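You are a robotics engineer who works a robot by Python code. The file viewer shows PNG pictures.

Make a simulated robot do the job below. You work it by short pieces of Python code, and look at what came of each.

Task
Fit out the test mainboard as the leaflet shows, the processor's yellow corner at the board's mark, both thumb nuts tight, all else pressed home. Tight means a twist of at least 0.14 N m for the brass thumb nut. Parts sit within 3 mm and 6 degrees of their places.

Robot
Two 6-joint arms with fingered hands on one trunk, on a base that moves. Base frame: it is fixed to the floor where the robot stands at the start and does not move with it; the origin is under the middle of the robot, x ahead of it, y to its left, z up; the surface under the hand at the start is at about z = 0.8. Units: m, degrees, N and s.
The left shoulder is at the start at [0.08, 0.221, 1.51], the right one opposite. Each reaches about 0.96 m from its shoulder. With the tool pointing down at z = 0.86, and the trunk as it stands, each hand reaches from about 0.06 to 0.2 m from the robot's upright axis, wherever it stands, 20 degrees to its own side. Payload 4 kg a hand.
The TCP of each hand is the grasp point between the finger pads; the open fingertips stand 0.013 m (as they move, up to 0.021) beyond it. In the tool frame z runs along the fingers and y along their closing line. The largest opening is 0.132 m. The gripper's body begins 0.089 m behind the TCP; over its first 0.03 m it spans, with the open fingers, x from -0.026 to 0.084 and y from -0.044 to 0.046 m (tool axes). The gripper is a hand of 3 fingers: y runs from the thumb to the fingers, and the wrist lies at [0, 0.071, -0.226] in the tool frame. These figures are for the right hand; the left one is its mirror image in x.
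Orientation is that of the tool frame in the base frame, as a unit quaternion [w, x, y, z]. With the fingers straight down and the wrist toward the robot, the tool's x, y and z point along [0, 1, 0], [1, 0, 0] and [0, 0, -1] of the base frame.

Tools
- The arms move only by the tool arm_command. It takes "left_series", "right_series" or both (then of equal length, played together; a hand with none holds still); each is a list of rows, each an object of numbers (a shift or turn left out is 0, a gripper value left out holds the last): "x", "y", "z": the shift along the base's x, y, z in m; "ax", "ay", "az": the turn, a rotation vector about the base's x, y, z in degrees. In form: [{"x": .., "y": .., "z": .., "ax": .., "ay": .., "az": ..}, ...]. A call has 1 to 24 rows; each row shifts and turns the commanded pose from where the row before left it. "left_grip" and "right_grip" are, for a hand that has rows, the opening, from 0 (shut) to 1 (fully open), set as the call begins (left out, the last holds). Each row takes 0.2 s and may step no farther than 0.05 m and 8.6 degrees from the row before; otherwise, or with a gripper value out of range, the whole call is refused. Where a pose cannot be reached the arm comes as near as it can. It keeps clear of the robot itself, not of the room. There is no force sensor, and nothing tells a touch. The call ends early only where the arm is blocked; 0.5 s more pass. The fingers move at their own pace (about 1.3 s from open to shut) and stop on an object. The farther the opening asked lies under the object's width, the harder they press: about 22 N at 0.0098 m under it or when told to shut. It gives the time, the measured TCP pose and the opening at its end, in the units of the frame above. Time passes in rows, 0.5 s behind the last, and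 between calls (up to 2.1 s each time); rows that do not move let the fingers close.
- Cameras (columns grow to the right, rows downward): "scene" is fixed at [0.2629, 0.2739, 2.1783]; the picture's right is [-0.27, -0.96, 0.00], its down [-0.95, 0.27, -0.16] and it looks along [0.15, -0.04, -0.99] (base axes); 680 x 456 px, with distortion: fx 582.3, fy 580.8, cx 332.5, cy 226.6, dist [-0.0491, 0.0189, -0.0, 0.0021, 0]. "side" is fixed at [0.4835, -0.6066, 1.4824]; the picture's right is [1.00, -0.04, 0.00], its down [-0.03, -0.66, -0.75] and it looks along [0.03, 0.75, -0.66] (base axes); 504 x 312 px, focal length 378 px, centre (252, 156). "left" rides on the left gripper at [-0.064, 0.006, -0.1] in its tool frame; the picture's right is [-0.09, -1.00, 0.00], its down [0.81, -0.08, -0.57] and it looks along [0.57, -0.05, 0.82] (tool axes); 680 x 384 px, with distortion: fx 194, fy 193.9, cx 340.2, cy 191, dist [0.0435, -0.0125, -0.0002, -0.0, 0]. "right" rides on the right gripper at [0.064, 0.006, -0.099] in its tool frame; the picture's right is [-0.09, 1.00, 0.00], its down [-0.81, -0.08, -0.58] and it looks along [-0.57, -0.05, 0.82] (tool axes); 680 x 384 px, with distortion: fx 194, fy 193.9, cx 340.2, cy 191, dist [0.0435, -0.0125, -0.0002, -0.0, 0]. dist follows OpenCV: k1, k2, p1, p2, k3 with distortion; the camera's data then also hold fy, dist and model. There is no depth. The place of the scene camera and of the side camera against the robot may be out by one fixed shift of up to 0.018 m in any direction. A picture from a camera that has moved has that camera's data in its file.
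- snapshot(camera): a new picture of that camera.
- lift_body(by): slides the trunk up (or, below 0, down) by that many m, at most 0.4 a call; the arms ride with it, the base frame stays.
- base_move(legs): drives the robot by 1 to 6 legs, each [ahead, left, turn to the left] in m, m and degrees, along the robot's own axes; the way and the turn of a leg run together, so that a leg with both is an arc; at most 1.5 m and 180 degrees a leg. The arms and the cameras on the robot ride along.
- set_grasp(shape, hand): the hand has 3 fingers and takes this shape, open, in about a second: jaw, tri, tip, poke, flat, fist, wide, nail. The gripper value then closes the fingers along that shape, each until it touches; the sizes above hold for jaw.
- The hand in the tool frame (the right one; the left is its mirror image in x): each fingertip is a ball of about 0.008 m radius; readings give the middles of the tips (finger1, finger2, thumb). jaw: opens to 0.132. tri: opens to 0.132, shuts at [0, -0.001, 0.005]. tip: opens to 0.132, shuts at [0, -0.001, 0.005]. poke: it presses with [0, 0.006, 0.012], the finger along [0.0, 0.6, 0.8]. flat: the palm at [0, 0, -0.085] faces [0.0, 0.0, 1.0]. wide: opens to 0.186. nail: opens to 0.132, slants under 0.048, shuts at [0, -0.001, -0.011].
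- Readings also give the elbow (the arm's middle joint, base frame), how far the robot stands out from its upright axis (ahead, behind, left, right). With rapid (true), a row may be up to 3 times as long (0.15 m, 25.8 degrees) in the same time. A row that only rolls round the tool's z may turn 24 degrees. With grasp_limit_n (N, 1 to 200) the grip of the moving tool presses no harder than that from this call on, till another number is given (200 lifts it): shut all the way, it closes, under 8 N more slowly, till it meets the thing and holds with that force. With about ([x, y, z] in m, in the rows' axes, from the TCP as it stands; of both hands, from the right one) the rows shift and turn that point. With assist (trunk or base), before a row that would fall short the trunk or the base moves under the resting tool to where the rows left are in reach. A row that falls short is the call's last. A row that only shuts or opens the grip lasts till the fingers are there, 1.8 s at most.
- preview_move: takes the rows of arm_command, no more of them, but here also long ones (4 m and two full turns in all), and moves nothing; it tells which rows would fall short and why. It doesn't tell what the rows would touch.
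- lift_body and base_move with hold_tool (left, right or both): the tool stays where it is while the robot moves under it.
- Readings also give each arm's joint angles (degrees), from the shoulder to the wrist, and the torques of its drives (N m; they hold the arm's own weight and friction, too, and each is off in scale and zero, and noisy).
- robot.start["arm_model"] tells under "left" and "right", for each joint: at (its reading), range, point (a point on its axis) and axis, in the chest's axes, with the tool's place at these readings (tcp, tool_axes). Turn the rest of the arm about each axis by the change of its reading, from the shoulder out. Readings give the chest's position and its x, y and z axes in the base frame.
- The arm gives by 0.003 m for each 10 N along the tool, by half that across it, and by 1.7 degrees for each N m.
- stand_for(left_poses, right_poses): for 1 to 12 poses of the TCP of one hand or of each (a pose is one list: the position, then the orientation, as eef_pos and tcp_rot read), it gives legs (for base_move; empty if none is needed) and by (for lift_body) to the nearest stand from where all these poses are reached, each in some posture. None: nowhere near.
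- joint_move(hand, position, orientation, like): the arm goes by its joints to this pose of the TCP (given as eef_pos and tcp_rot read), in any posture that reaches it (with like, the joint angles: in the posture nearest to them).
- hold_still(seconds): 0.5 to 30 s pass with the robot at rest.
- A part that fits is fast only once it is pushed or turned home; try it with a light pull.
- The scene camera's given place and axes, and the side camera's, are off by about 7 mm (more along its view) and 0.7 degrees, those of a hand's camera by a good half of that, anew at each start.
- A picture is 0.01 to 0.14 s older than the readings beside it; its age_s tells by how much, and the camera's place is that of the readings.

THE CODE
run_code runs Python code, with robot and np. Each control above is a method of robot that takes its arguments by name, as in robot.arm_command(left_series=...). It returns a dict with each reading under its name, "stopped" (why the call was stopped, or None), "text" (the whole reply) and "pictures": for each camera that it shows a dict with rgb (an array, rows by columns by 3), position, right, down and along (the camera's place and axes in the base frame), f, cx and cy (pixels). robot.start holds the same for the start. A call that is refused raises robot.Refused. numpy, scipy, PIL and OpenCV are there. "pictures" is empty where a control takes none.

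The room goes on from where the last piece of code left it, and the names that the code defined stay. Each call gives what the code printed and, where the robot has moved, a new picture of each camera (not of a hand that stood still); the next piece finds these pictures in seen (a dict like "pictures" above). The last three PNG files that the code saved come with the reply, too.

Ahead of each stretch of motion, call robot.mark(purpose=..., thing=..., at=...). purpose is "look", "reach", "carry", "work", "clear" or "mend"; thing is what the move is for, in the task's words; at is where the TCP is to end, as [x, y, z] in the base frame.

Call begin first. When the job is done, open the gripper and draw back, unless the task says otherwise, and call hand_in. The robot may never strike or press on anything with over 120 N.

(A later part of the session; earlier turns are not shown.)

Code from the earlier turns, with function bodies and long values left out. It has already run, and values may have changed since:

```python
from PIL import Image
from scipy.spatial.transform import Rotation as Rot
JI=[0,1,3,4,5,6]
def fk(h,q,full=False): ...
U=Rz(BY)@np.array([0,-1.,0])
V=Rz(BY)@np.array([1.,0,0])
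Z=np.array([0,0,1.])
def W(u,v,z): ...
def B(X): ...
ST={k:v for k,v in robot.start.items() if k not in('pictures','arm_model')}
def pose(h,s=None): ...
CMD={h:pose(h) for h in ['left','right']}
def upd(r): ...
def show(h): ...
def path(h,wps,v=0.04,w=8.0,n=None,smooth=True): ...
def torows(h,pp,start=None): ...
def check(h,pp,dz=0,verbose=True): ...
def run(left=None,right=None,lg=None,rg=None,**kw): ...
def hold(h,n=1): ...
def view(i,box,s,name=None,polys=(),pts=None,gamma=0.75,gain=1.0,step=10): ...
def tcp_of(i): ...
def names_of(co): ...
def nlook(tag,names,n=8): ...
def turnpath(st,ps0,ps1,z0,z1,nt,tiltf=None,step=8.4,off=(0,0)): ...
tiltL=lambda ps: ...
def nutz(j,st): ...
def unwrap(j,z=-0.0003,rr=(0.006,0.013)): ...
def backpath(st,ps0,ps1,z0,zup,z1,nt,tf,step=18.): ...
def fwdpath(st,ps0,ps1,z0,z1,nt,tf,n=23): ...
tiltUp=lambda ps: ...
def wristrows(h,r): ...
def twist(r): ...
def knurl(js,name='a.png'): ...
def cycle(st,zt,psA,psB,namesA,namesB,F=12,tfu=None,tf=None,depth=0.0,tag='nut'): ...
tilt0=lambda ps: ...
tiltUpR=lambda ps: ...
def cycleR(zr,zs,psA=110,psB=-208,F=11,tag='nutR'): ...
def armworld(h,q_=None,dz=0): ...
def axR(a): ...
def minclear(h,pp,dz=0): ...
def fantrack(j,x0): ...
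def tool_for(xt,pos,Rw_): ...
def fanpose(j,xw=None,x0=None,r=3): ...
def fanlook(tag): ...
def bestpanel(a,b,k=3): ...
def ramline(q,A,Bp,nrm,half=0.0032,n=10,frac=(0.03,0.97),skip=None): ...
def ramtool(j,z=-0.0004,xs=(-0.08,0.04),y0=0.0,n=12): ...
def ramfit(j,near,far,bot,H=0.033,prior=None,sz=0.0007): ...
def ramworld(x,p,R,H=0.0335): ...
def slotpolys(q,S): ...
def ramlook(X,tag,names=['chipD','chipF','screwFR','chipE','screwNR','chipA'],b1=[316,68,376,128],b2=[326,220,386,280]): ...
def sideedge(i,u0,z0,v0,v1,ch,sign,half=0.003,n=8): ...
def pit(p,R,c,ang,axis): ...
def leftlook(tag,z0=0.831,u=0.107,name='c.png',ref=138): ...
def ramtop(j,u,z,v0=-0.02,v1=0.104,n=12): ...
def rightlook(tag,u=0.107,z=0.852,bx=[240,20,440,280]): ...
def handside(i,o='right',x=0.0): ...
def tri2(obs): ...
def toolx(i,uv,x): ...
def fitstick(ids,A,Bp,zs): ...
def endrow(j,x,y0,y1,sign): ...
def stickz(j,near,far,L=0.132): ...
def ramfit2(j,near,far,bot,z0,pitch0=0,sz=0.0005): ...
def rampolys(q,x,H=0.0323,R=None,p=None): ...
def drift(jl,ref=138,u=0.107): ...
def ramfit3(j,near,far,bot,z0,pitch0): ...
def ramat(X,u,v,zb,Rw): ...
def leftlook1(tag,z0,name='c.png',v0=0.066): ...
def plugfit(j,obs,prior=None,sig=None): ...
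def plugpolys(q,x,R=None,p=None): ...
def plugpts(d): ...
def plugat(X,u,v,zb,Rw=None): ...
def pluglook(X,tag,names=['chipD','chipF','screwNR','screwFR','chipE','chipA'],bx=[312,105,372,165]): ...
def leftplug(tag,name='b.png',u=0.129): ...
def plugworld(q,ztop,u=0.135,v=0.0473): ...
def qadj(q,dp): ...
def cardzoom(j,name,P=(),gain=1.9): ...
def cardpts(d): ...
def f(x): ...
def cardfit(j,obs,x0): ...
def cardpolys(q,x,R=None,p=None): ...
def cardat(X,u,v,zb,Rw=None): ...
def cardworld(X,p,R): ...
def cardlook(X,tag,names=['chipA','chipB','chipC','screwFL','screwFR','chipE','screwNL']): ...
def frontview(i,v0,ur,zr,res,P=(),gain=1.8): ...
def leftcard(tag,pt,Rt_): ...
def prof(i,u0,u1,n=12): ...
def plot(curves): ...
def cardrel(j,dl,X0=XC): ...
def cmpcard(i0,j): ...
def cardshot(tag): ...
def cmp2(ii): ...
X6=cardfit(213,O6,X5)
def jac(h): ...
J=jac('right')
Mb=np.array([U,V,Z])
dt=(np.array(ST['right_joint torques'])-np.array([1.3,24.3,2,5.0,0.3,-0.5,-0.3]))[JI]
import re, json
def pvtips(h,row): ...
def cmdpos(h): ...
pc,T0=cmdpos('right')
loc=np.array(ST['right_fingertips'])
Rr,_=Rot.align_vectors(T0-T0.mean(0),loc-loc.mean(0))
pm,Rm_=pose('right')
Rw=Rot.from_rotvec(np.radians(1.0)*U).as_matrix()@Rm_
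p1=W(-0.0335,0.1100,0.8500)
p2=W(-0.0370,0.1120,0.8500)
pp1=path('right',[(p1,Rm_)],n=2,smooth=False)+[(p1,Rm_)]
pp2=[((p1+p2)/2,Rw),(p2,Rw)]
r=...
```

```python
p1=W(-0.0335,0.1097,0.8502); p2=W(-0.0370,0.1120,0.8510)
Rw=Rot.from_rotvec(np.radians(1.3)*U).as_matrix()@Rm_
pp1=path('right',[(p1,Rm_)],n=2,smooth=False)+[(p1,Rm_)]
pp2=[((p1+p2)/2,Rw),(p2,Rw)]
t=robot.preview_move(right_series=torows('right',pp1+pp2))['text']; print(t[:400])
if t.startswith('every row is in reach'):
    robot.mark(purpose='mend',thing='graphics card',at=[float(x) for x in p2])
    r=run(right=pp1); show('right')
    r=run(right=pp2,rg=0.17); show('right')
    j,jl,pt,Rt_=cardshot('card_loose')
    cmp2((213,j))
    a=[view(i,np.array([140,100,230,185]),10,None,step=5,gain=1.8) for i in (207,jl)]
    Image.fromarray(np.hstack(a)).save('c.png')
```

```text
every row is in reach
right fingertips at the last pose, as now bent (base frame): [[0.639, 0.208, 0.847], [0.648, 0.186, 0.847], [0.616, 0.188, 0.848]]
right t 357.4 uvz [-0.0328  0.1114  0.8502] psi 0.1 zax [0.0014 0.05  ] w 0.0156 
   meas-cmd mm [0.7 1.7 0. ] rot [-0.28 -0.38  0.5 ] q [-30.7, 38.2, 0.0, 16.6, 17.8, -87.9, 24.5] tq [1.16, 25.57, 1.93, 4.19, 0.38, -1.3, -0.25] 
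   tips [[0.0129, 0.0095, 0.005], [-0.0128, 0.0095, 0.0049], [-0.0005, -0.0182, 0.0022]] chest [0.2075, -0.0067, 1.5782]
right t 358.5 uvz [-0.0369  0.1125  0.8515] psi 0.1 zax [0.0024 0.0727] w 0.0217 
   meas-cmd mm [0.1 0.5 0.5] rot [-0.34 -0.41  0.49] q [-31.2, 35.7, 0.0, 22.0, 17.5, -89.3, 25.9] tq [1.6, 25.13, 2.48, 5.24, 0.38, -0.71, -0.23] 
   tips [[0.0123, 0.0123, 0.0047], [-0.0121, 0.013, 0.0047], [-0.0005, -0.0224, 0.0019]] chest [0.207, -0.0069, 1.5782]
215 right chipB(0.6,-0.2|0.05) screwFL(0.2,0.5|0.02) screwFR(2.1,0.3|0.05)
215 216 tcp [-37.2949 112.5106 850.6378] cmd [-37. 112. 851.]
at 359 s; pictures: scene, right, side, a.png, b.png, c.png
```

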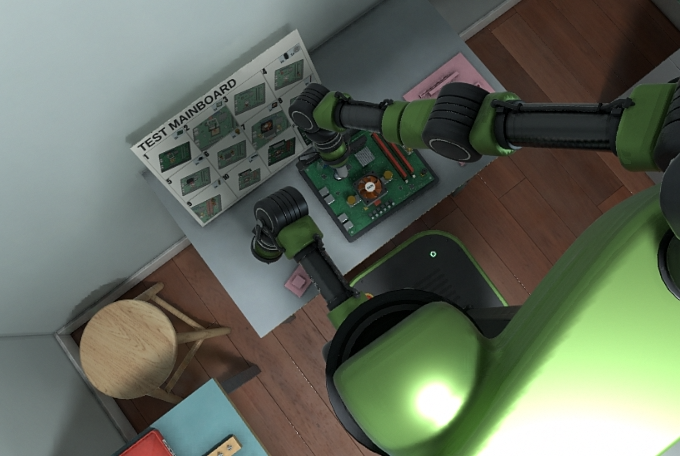

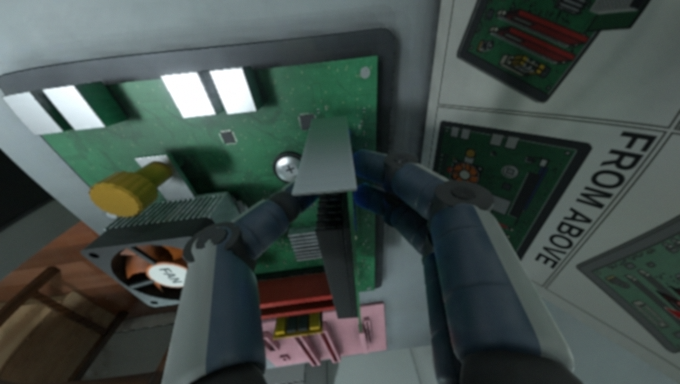

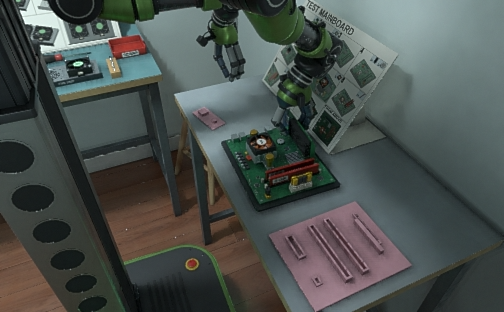

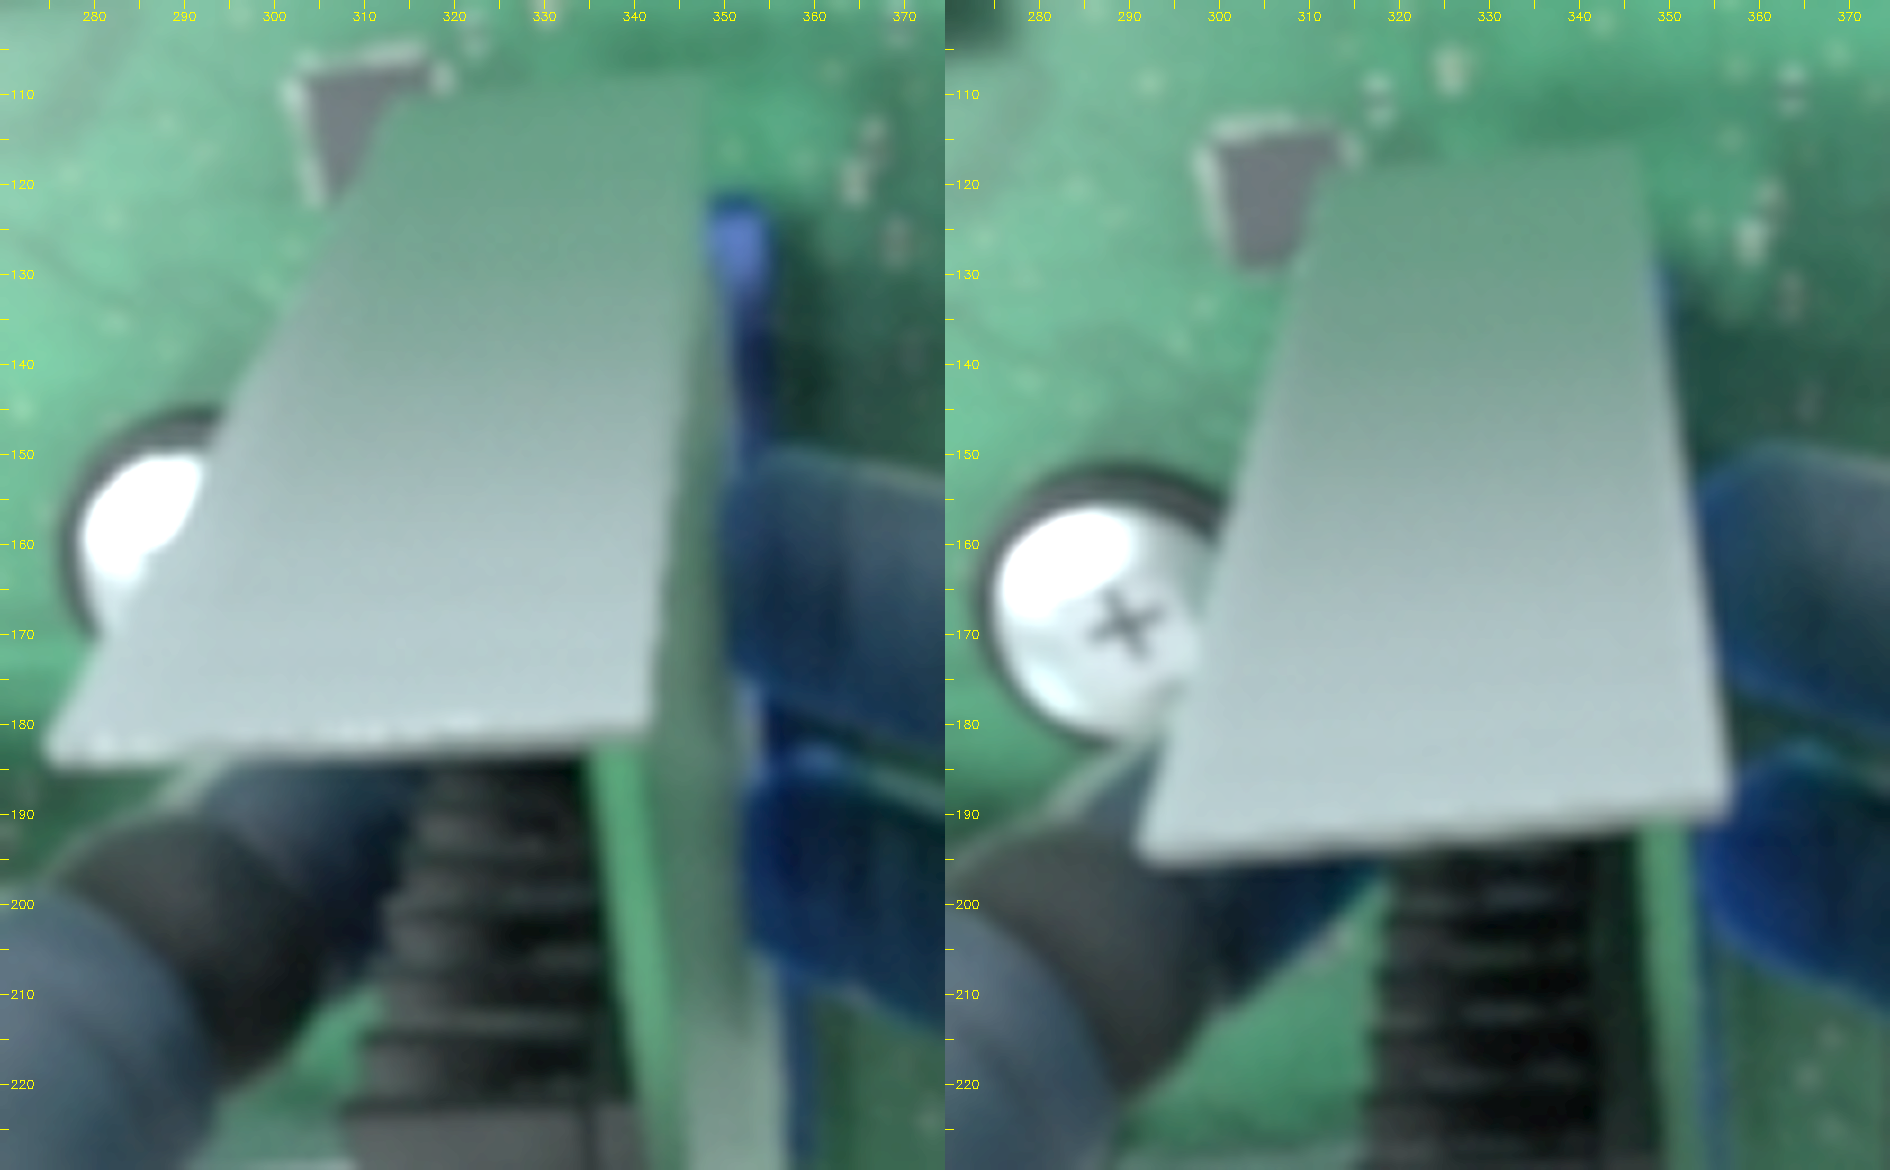

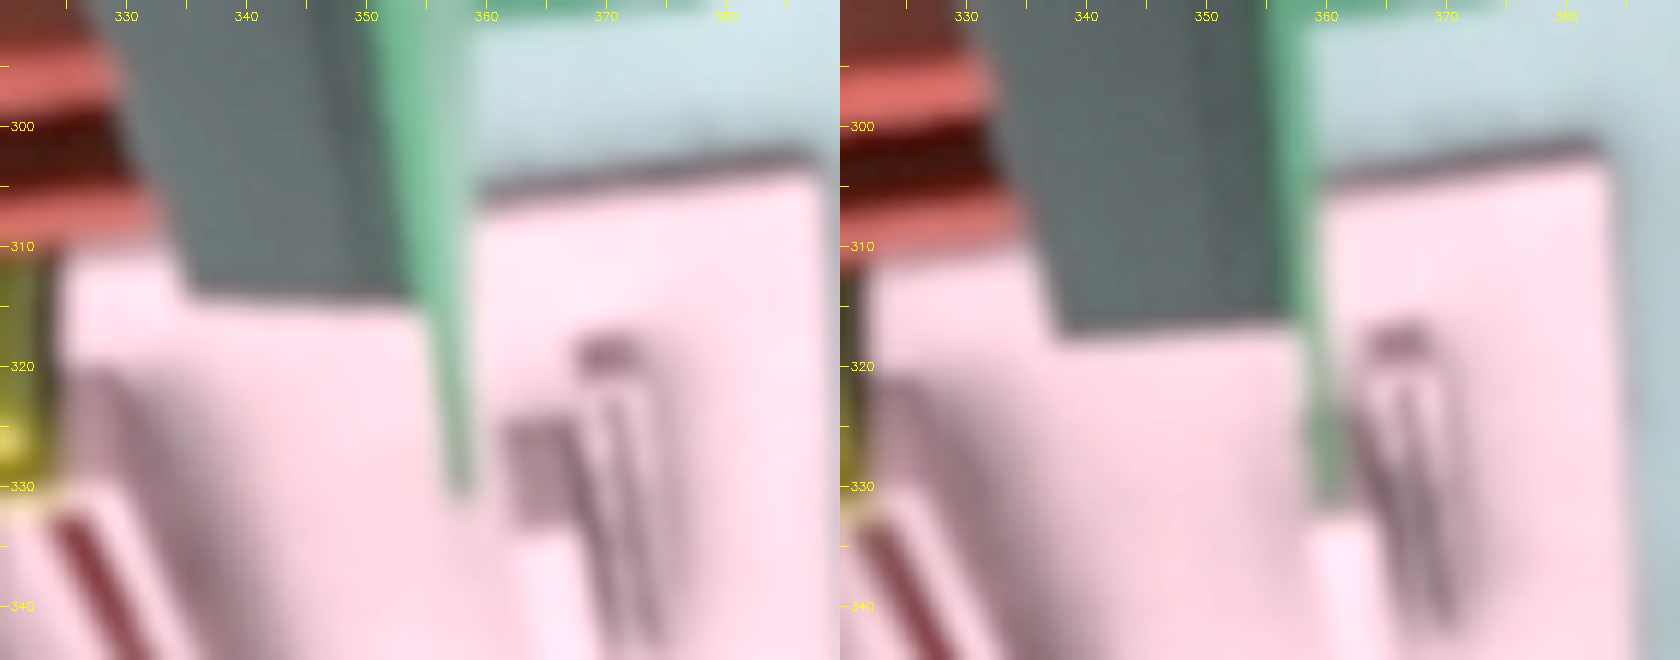

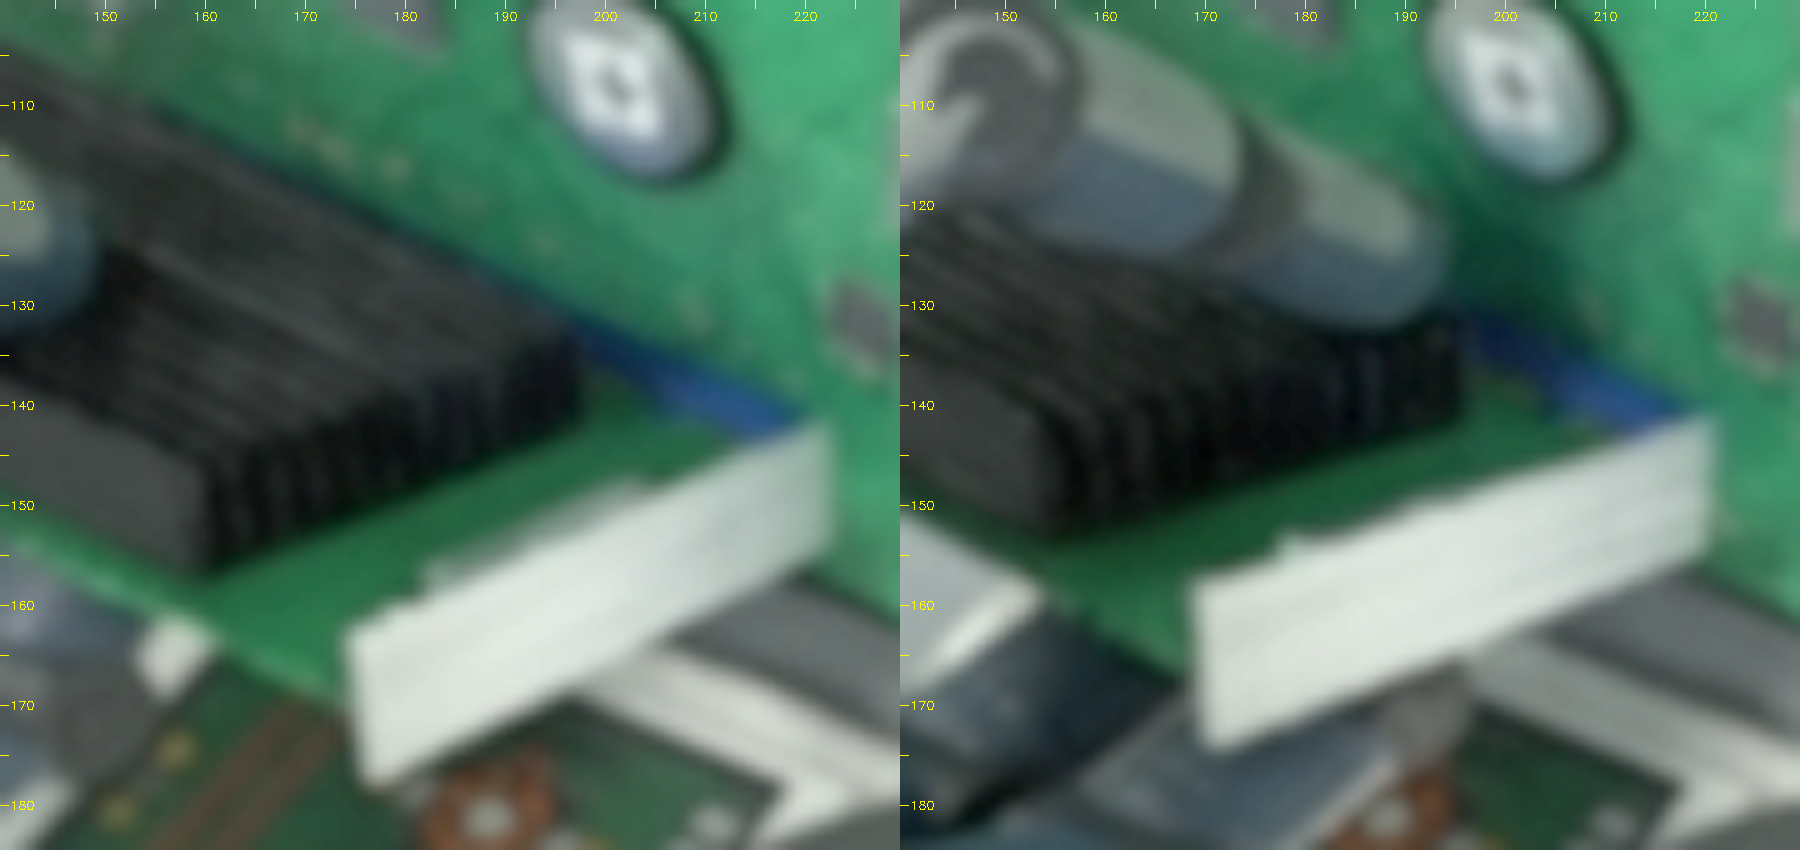

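```python
robot.mark(purpose='mend',thing='graphics card',at=[float(x) for x in CMD['right'][0]])
Rc0=CMD['right'][1]
r=upd(robot.lift_body(by=-0.03,hold_tool='both')); print(r['text'][:300])
pc,T0=cmdpos('right'); print('cmd now',B(pc)*1e3)
CMD['right']=(pc,pose('right')[1]); CMD['left']=pose('left')
show('right'); show('left')
j,jl,pt,Rt_=cardshot('card_trunk')
def cmp2(ii):
    Image.fromarray(np.hstack([view(i,np.array([275,105,375,240]),9,None,step=5,gain=1.8) for i in ii])).save('a.png')
    Image.fromarray(np.hstack([view(i,np.array([320,295,390,350]),12,None,step=5,gain=1.8) for i in ii])).save('b.png')
cmp2((215,j))
a=[view(i,np.array([140,100,230,185]),10,None,step=5,gain=1.8) for i in (207,jl)]
Image.fromarray(np.hstack(a)).save('c.png')
```

```text
time: 359.9
left_eef_pos: [0.4662, 0.3397, 0.9382]
left_tcp_rot: [0.099, 0.942, 0.319, 0.037]
left_width: 0.0198
left_shape: jaw
left_fingertips: [[-0.012, 0.0188, 0.0054], [0.0119, 0.0181, 0.0043], [-0.0001, -0.0185, 0.0036]]
left_joint angles: [-0.3, -14.8, 0.0, 110.6, -27.3, -103.2, -76.2]
left_j
cmd now [-36.8053 112.1798 850.8351]
right t 359.9 uvz [-0.037   0.1123  0.8505] psi 0.1 zax [0.0024 0.0727] w 0.0209 
   meas-cmd mm [-0.2  0.1 -0.3] rot [0. 0. 0.] q [-31.1, 28.4, 0.0, 40.9, 17.7, -100.4, 29.4] tq [2.09, 23.75, 1.79, 6.25, -0.07, -0.45, -0.22] 
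   tips [[0.0123, 0.0123, 0.0047], [-0.0121, 0.013, 0.0047], [-0.0001, -0.0217, 0.0032]] chest [0.2064, -0.0067, 1.551]
left t 359.9 uvz [-0.2303  0.003   0.9382] psi -72.1 zax [0.1979 0.0708] w 0.0198 
   meas-cmd mm [0. 0. 0.] rot [0. 0. 0.] q [-0.3, -14.8, 0.0, 110.6, -27.3, -103.2, -76.2] tq [1.93, 5.79, -0.69, 7.58, -0.5, -0.09, 0.24] 
   tips [[-0.012, 0.0188, 0.0054], [0.0119, 0.0181, 0.0043], [-0.0001, -0.0185, 0.0036]] chest [0.2064, -0.0067, 1.551]
217 right chipB(-0.5,-0.2|0.11) screwFL(-0.8,0.0|0.01) screwFR(-0.3,-0.3|0.04)
217 218 tcp [-36.6519 112.367  850.7967] cmd [-36.8053 112.1798 850.8351]
at 360 s; pictures: scene, side, a.png, b.png, c.png
```

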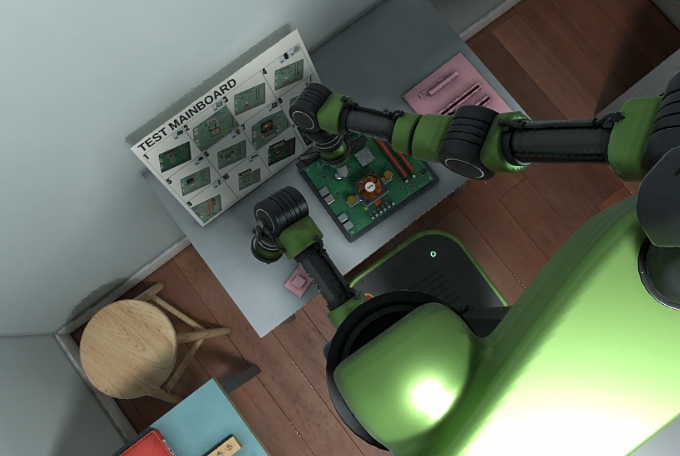

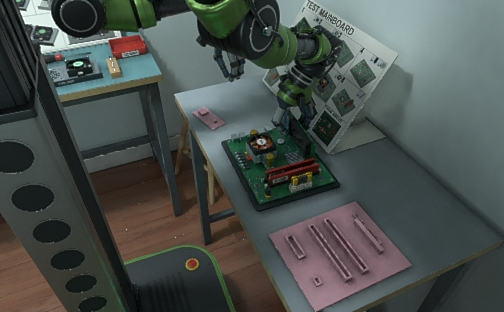

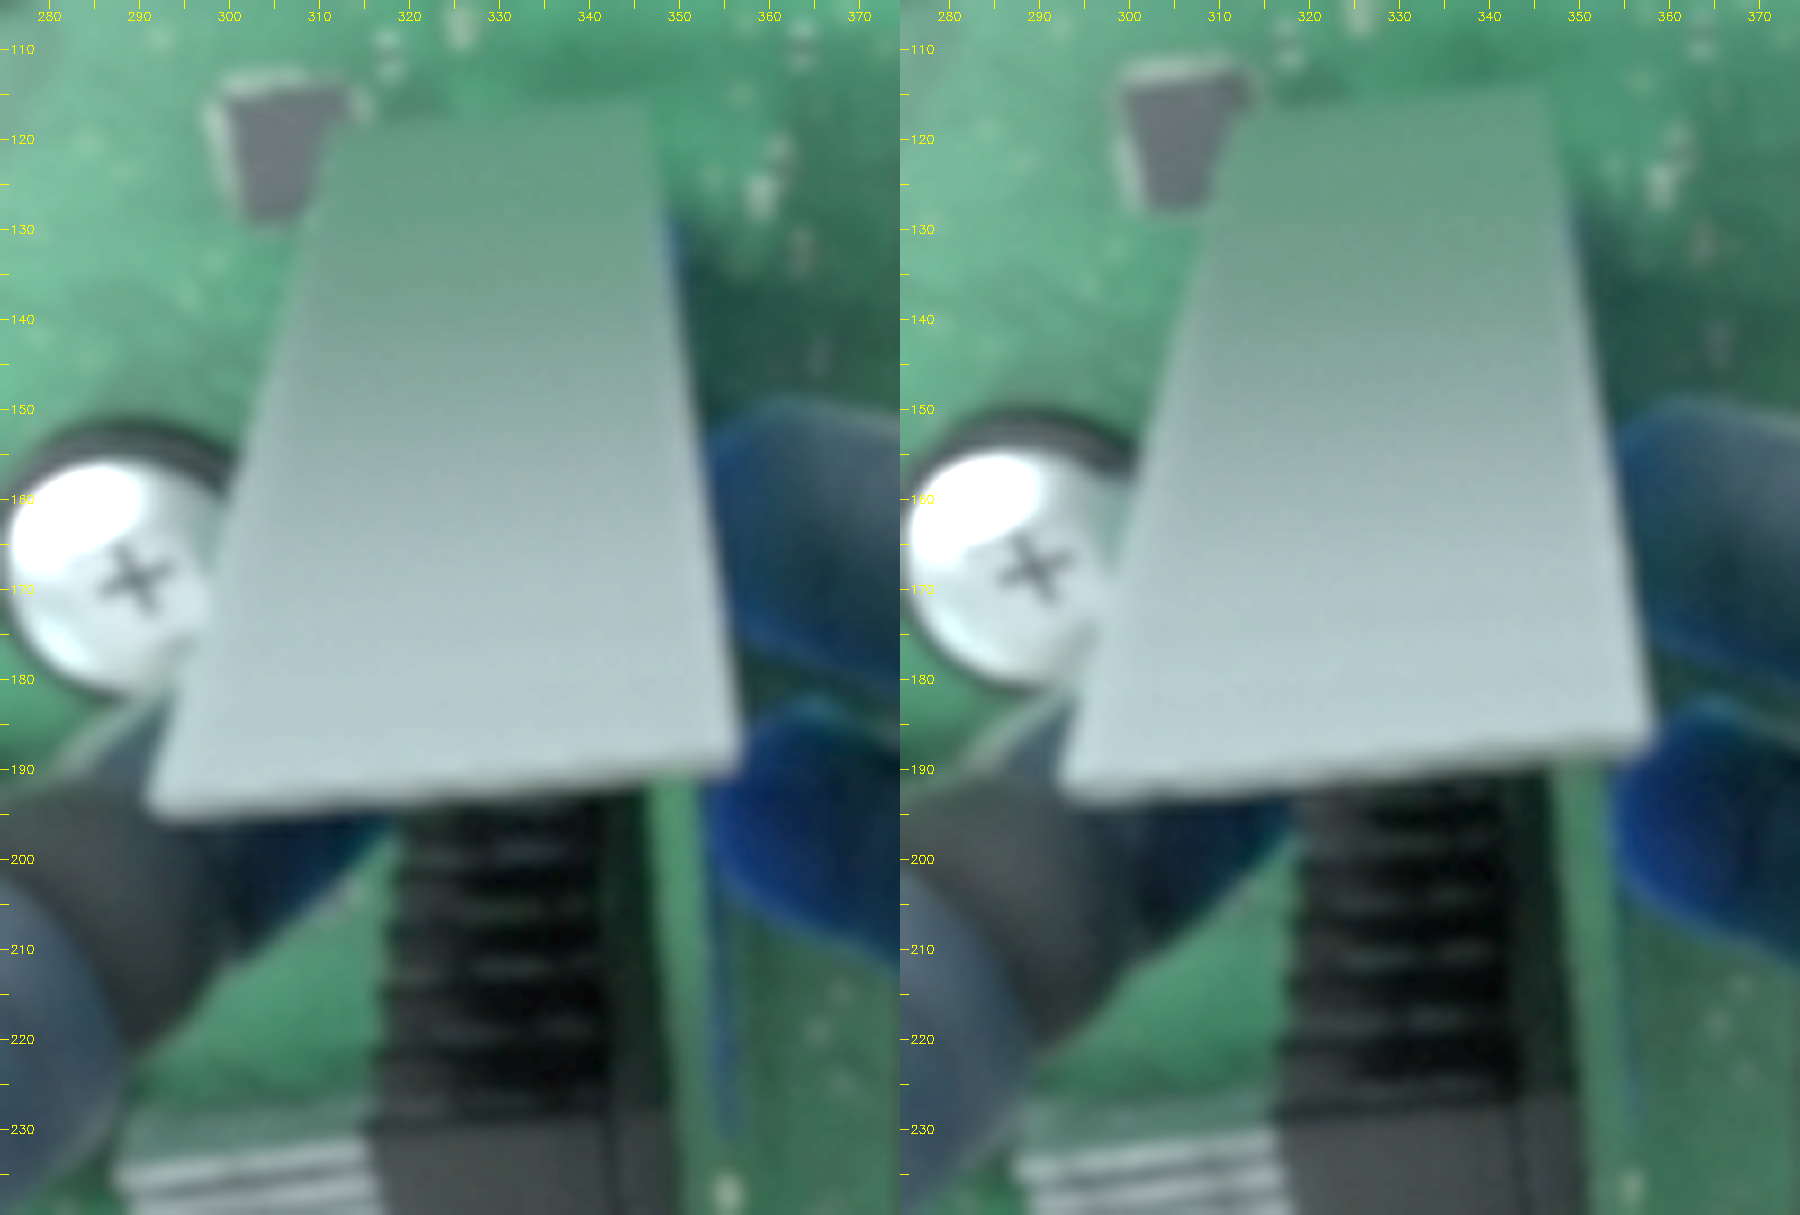

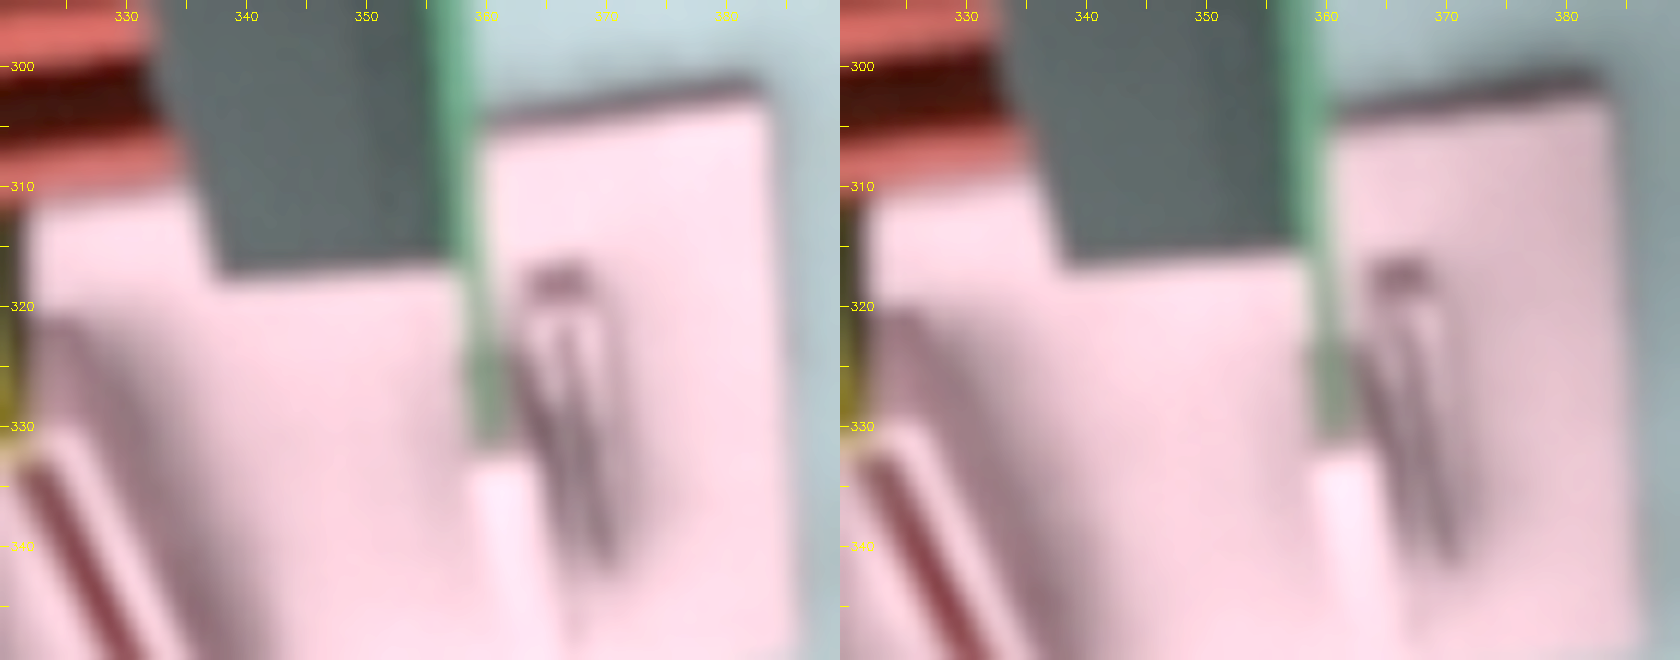

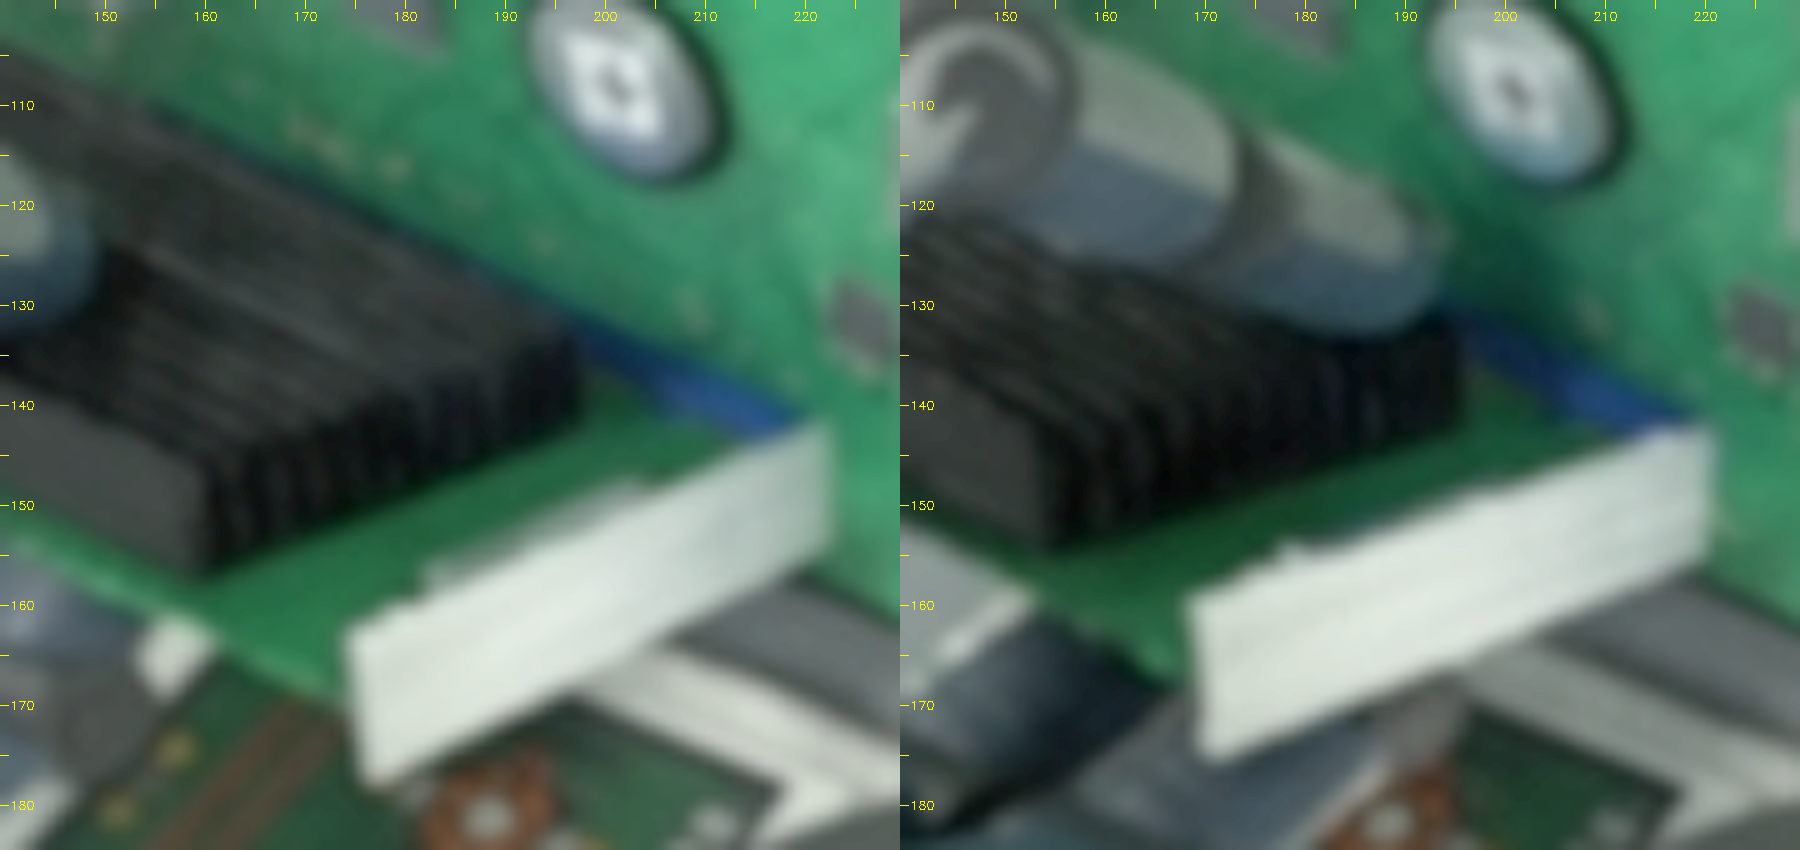

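```python
O7={'btn':(292.7,192.5),'btf':(357.8,186.7),'bbn':(311.8,116.8),'bbf':(346,114),'ftnl':(316.7,229.3),'ftbl':(349.5,226.5),'ftnr':(338,317),'ftbr':(358,315.3),'ptr':(360.6,331.5)}
X7=cardfit(217,O7,X6); pt,Rt_=tcp_of(217); cardworld(X7,pt,Rt_)
p,R=CMD['right']
p1=p+V*0.0008
tgt=p1+U*0.0050-Z*0.0065
pp=[(p1+(tgt-p1)*k/5,R) for k in range(1,6)]+[(tgt,R)]
print(robot.preview_move(right_series=torows('right',[(p1,R)]+pp+[(tgt-Z*0.008,R)]))['text'][:200]); check('right',pp+[(tgt-Z*0.008,R)])
```

```text
card in tool mm [  5.17   2.23 -38.02] deg [1.15 4.17 0.64] res [-0.   0.2 -0.1  0.4 -0.3  0.4  0.1 -0.2 -0.8 -0.5  1.2 -0.5 -0.  -0.1  0.   0.3 -0.2  0.1]
conn left [-59.37 116.08 825.77] right [ 24.92 115.73 819.83] lean deg -3.07
every row is in reach
right fingertips at the last pose, as now bent (base frame): [[0.644, 0.205, 0.832], [0.653, 0.183, 0.832], [0.616, 0.182, 0.832]]
right n 7 ok min [ -31.   29.   34.   17. -100.   27.] max [-31.  31.  40.  18. -97.  29.] end [-31.  31.  34.  17. -97.  27.] e 0.0000
at 360 s; pictures: scene, side
```

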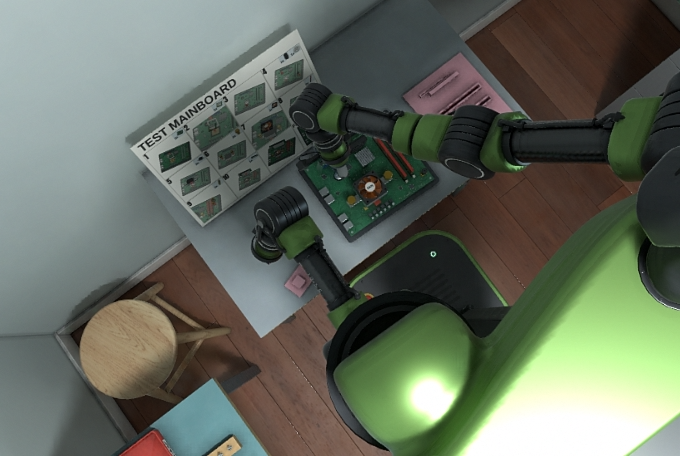

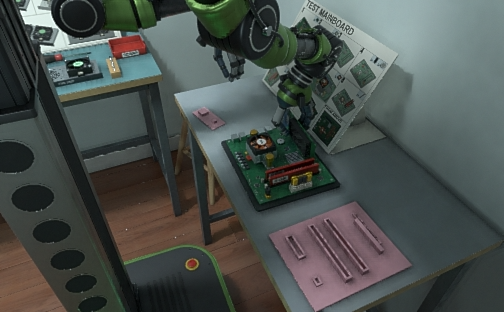

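```python
p,R=CMD['right']
c=W(-0.017,0.1160,0.8220)
wp=[]
for k in (0.5,1):
    Q=Rot.from_rotvec(np.radians(-2.8*k)*U).as_matrix(); wp.append((c+Q@(p-c),Q@R))
p1,R1=wp[-1]
tgt=p1+U*0.0052-Z*0.0062
pp=wp+[(p1+(tgt-p1)*k/5,R1) for k in range(1,6)]+[(tgt,R1)]
t=robot.preview_move(right_series=torows('right',pp+[(tgt-Z*0.009-U*0.005,R1)]))['text']; print(t[:200]); ok=check('right',pp+[(tgt-Z*0.009-U*0.005,R1)])
if ok and t.startswith('every row is in reach'):
    robot.mark(purpose='work',thing='graphics card',at=[float(x) for x in tgt])
    r=run(right=hold('right',1),rg=0.0,grasp_limit_n=22); show('right')
    r=run(right=pp); show('right')
    j,jl,pt,Rt_=cardshot('card_diag2'); cardworld(X7,pt,Rt_)
    cmp2((217,j))
    a=[view(i,np.array([140,100,230,185]),10,None,step=5,gain=1.8) for i in (207,jl)]
    Image.fromarray(np.hstack(a)).save('c.png')
```

```text
every row is in reach
right fingertips at the last pose, as now bent (base frame): [[0.642, 0.209, 0.831], [0.651, 0.187, 0.832], [0.614, 0.187, 0.833]]
right n 9 ok min [ -31.   30.   20.   18. -100.   25.] max [-30.  38.  37.  19. -93.  29.] end [-30.  38.  20.  18. -93.  25.] e 0.0000
right t 360.9 uvz [-0.0375  0.1124  0.8504] psi 0.1 zax [0.0029 0.0755] w 0.0154 
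   meas-cmd mm [-0.7  0.2 -0.4] rot [ 0.03 -0.16 -0.07] q [-31.2, 28.3, 0.0, 41.1, 17.8, -100.4, 29.5] tq [1.86, 21.99, 2.36, 6.34, 0.65, -1.31, -0.18] 
   tips [[0.0122, 0.0054, 0.0046], [-0.012, 0.0058, 0.003], [-0.0001, -0.0217, 0.0032]] chest [0.2069, -0.0067, 1.5509]
right t 362.8 uvz [-0.0357  0.1152  0.8493] psi -0.1 zax [-0.0012  0.026 ] w 0.0153 
   meas-cmd mm [-4.1  1.6  4.5] rot [ 0.24 -0.05 -0.25] q [-30.2, 32.5, 0.0, 32.8, 18.6, -99.2, 27.5] tq [4.58, 13.86, 2.51, 1.39, -3.24, -1.19, 0.72] 
   tips [[0.0122, 0.0054, 0.0046], [-0.012, 0.0058, 0.003], [-0.0001, -0.0217, 0.0032]] chest [0.2055, -0.0056, 1.5503]
219 right chipB(0.4,0.4|0.13) screwFL(0.5,0.2|0.02) screwFR(-0.3,0.1|0.05)
219 220 tcp [-36.4636 114.0998 849.3496] cmd [-31.6053 113.593  844.7873]
conn left [-59.27 116.69 824.26] right [ 24.99 115.7  818.01] lean deg -0.30
at 363 s; pictures: scene, right, side, a.png, b.png, c.png
```

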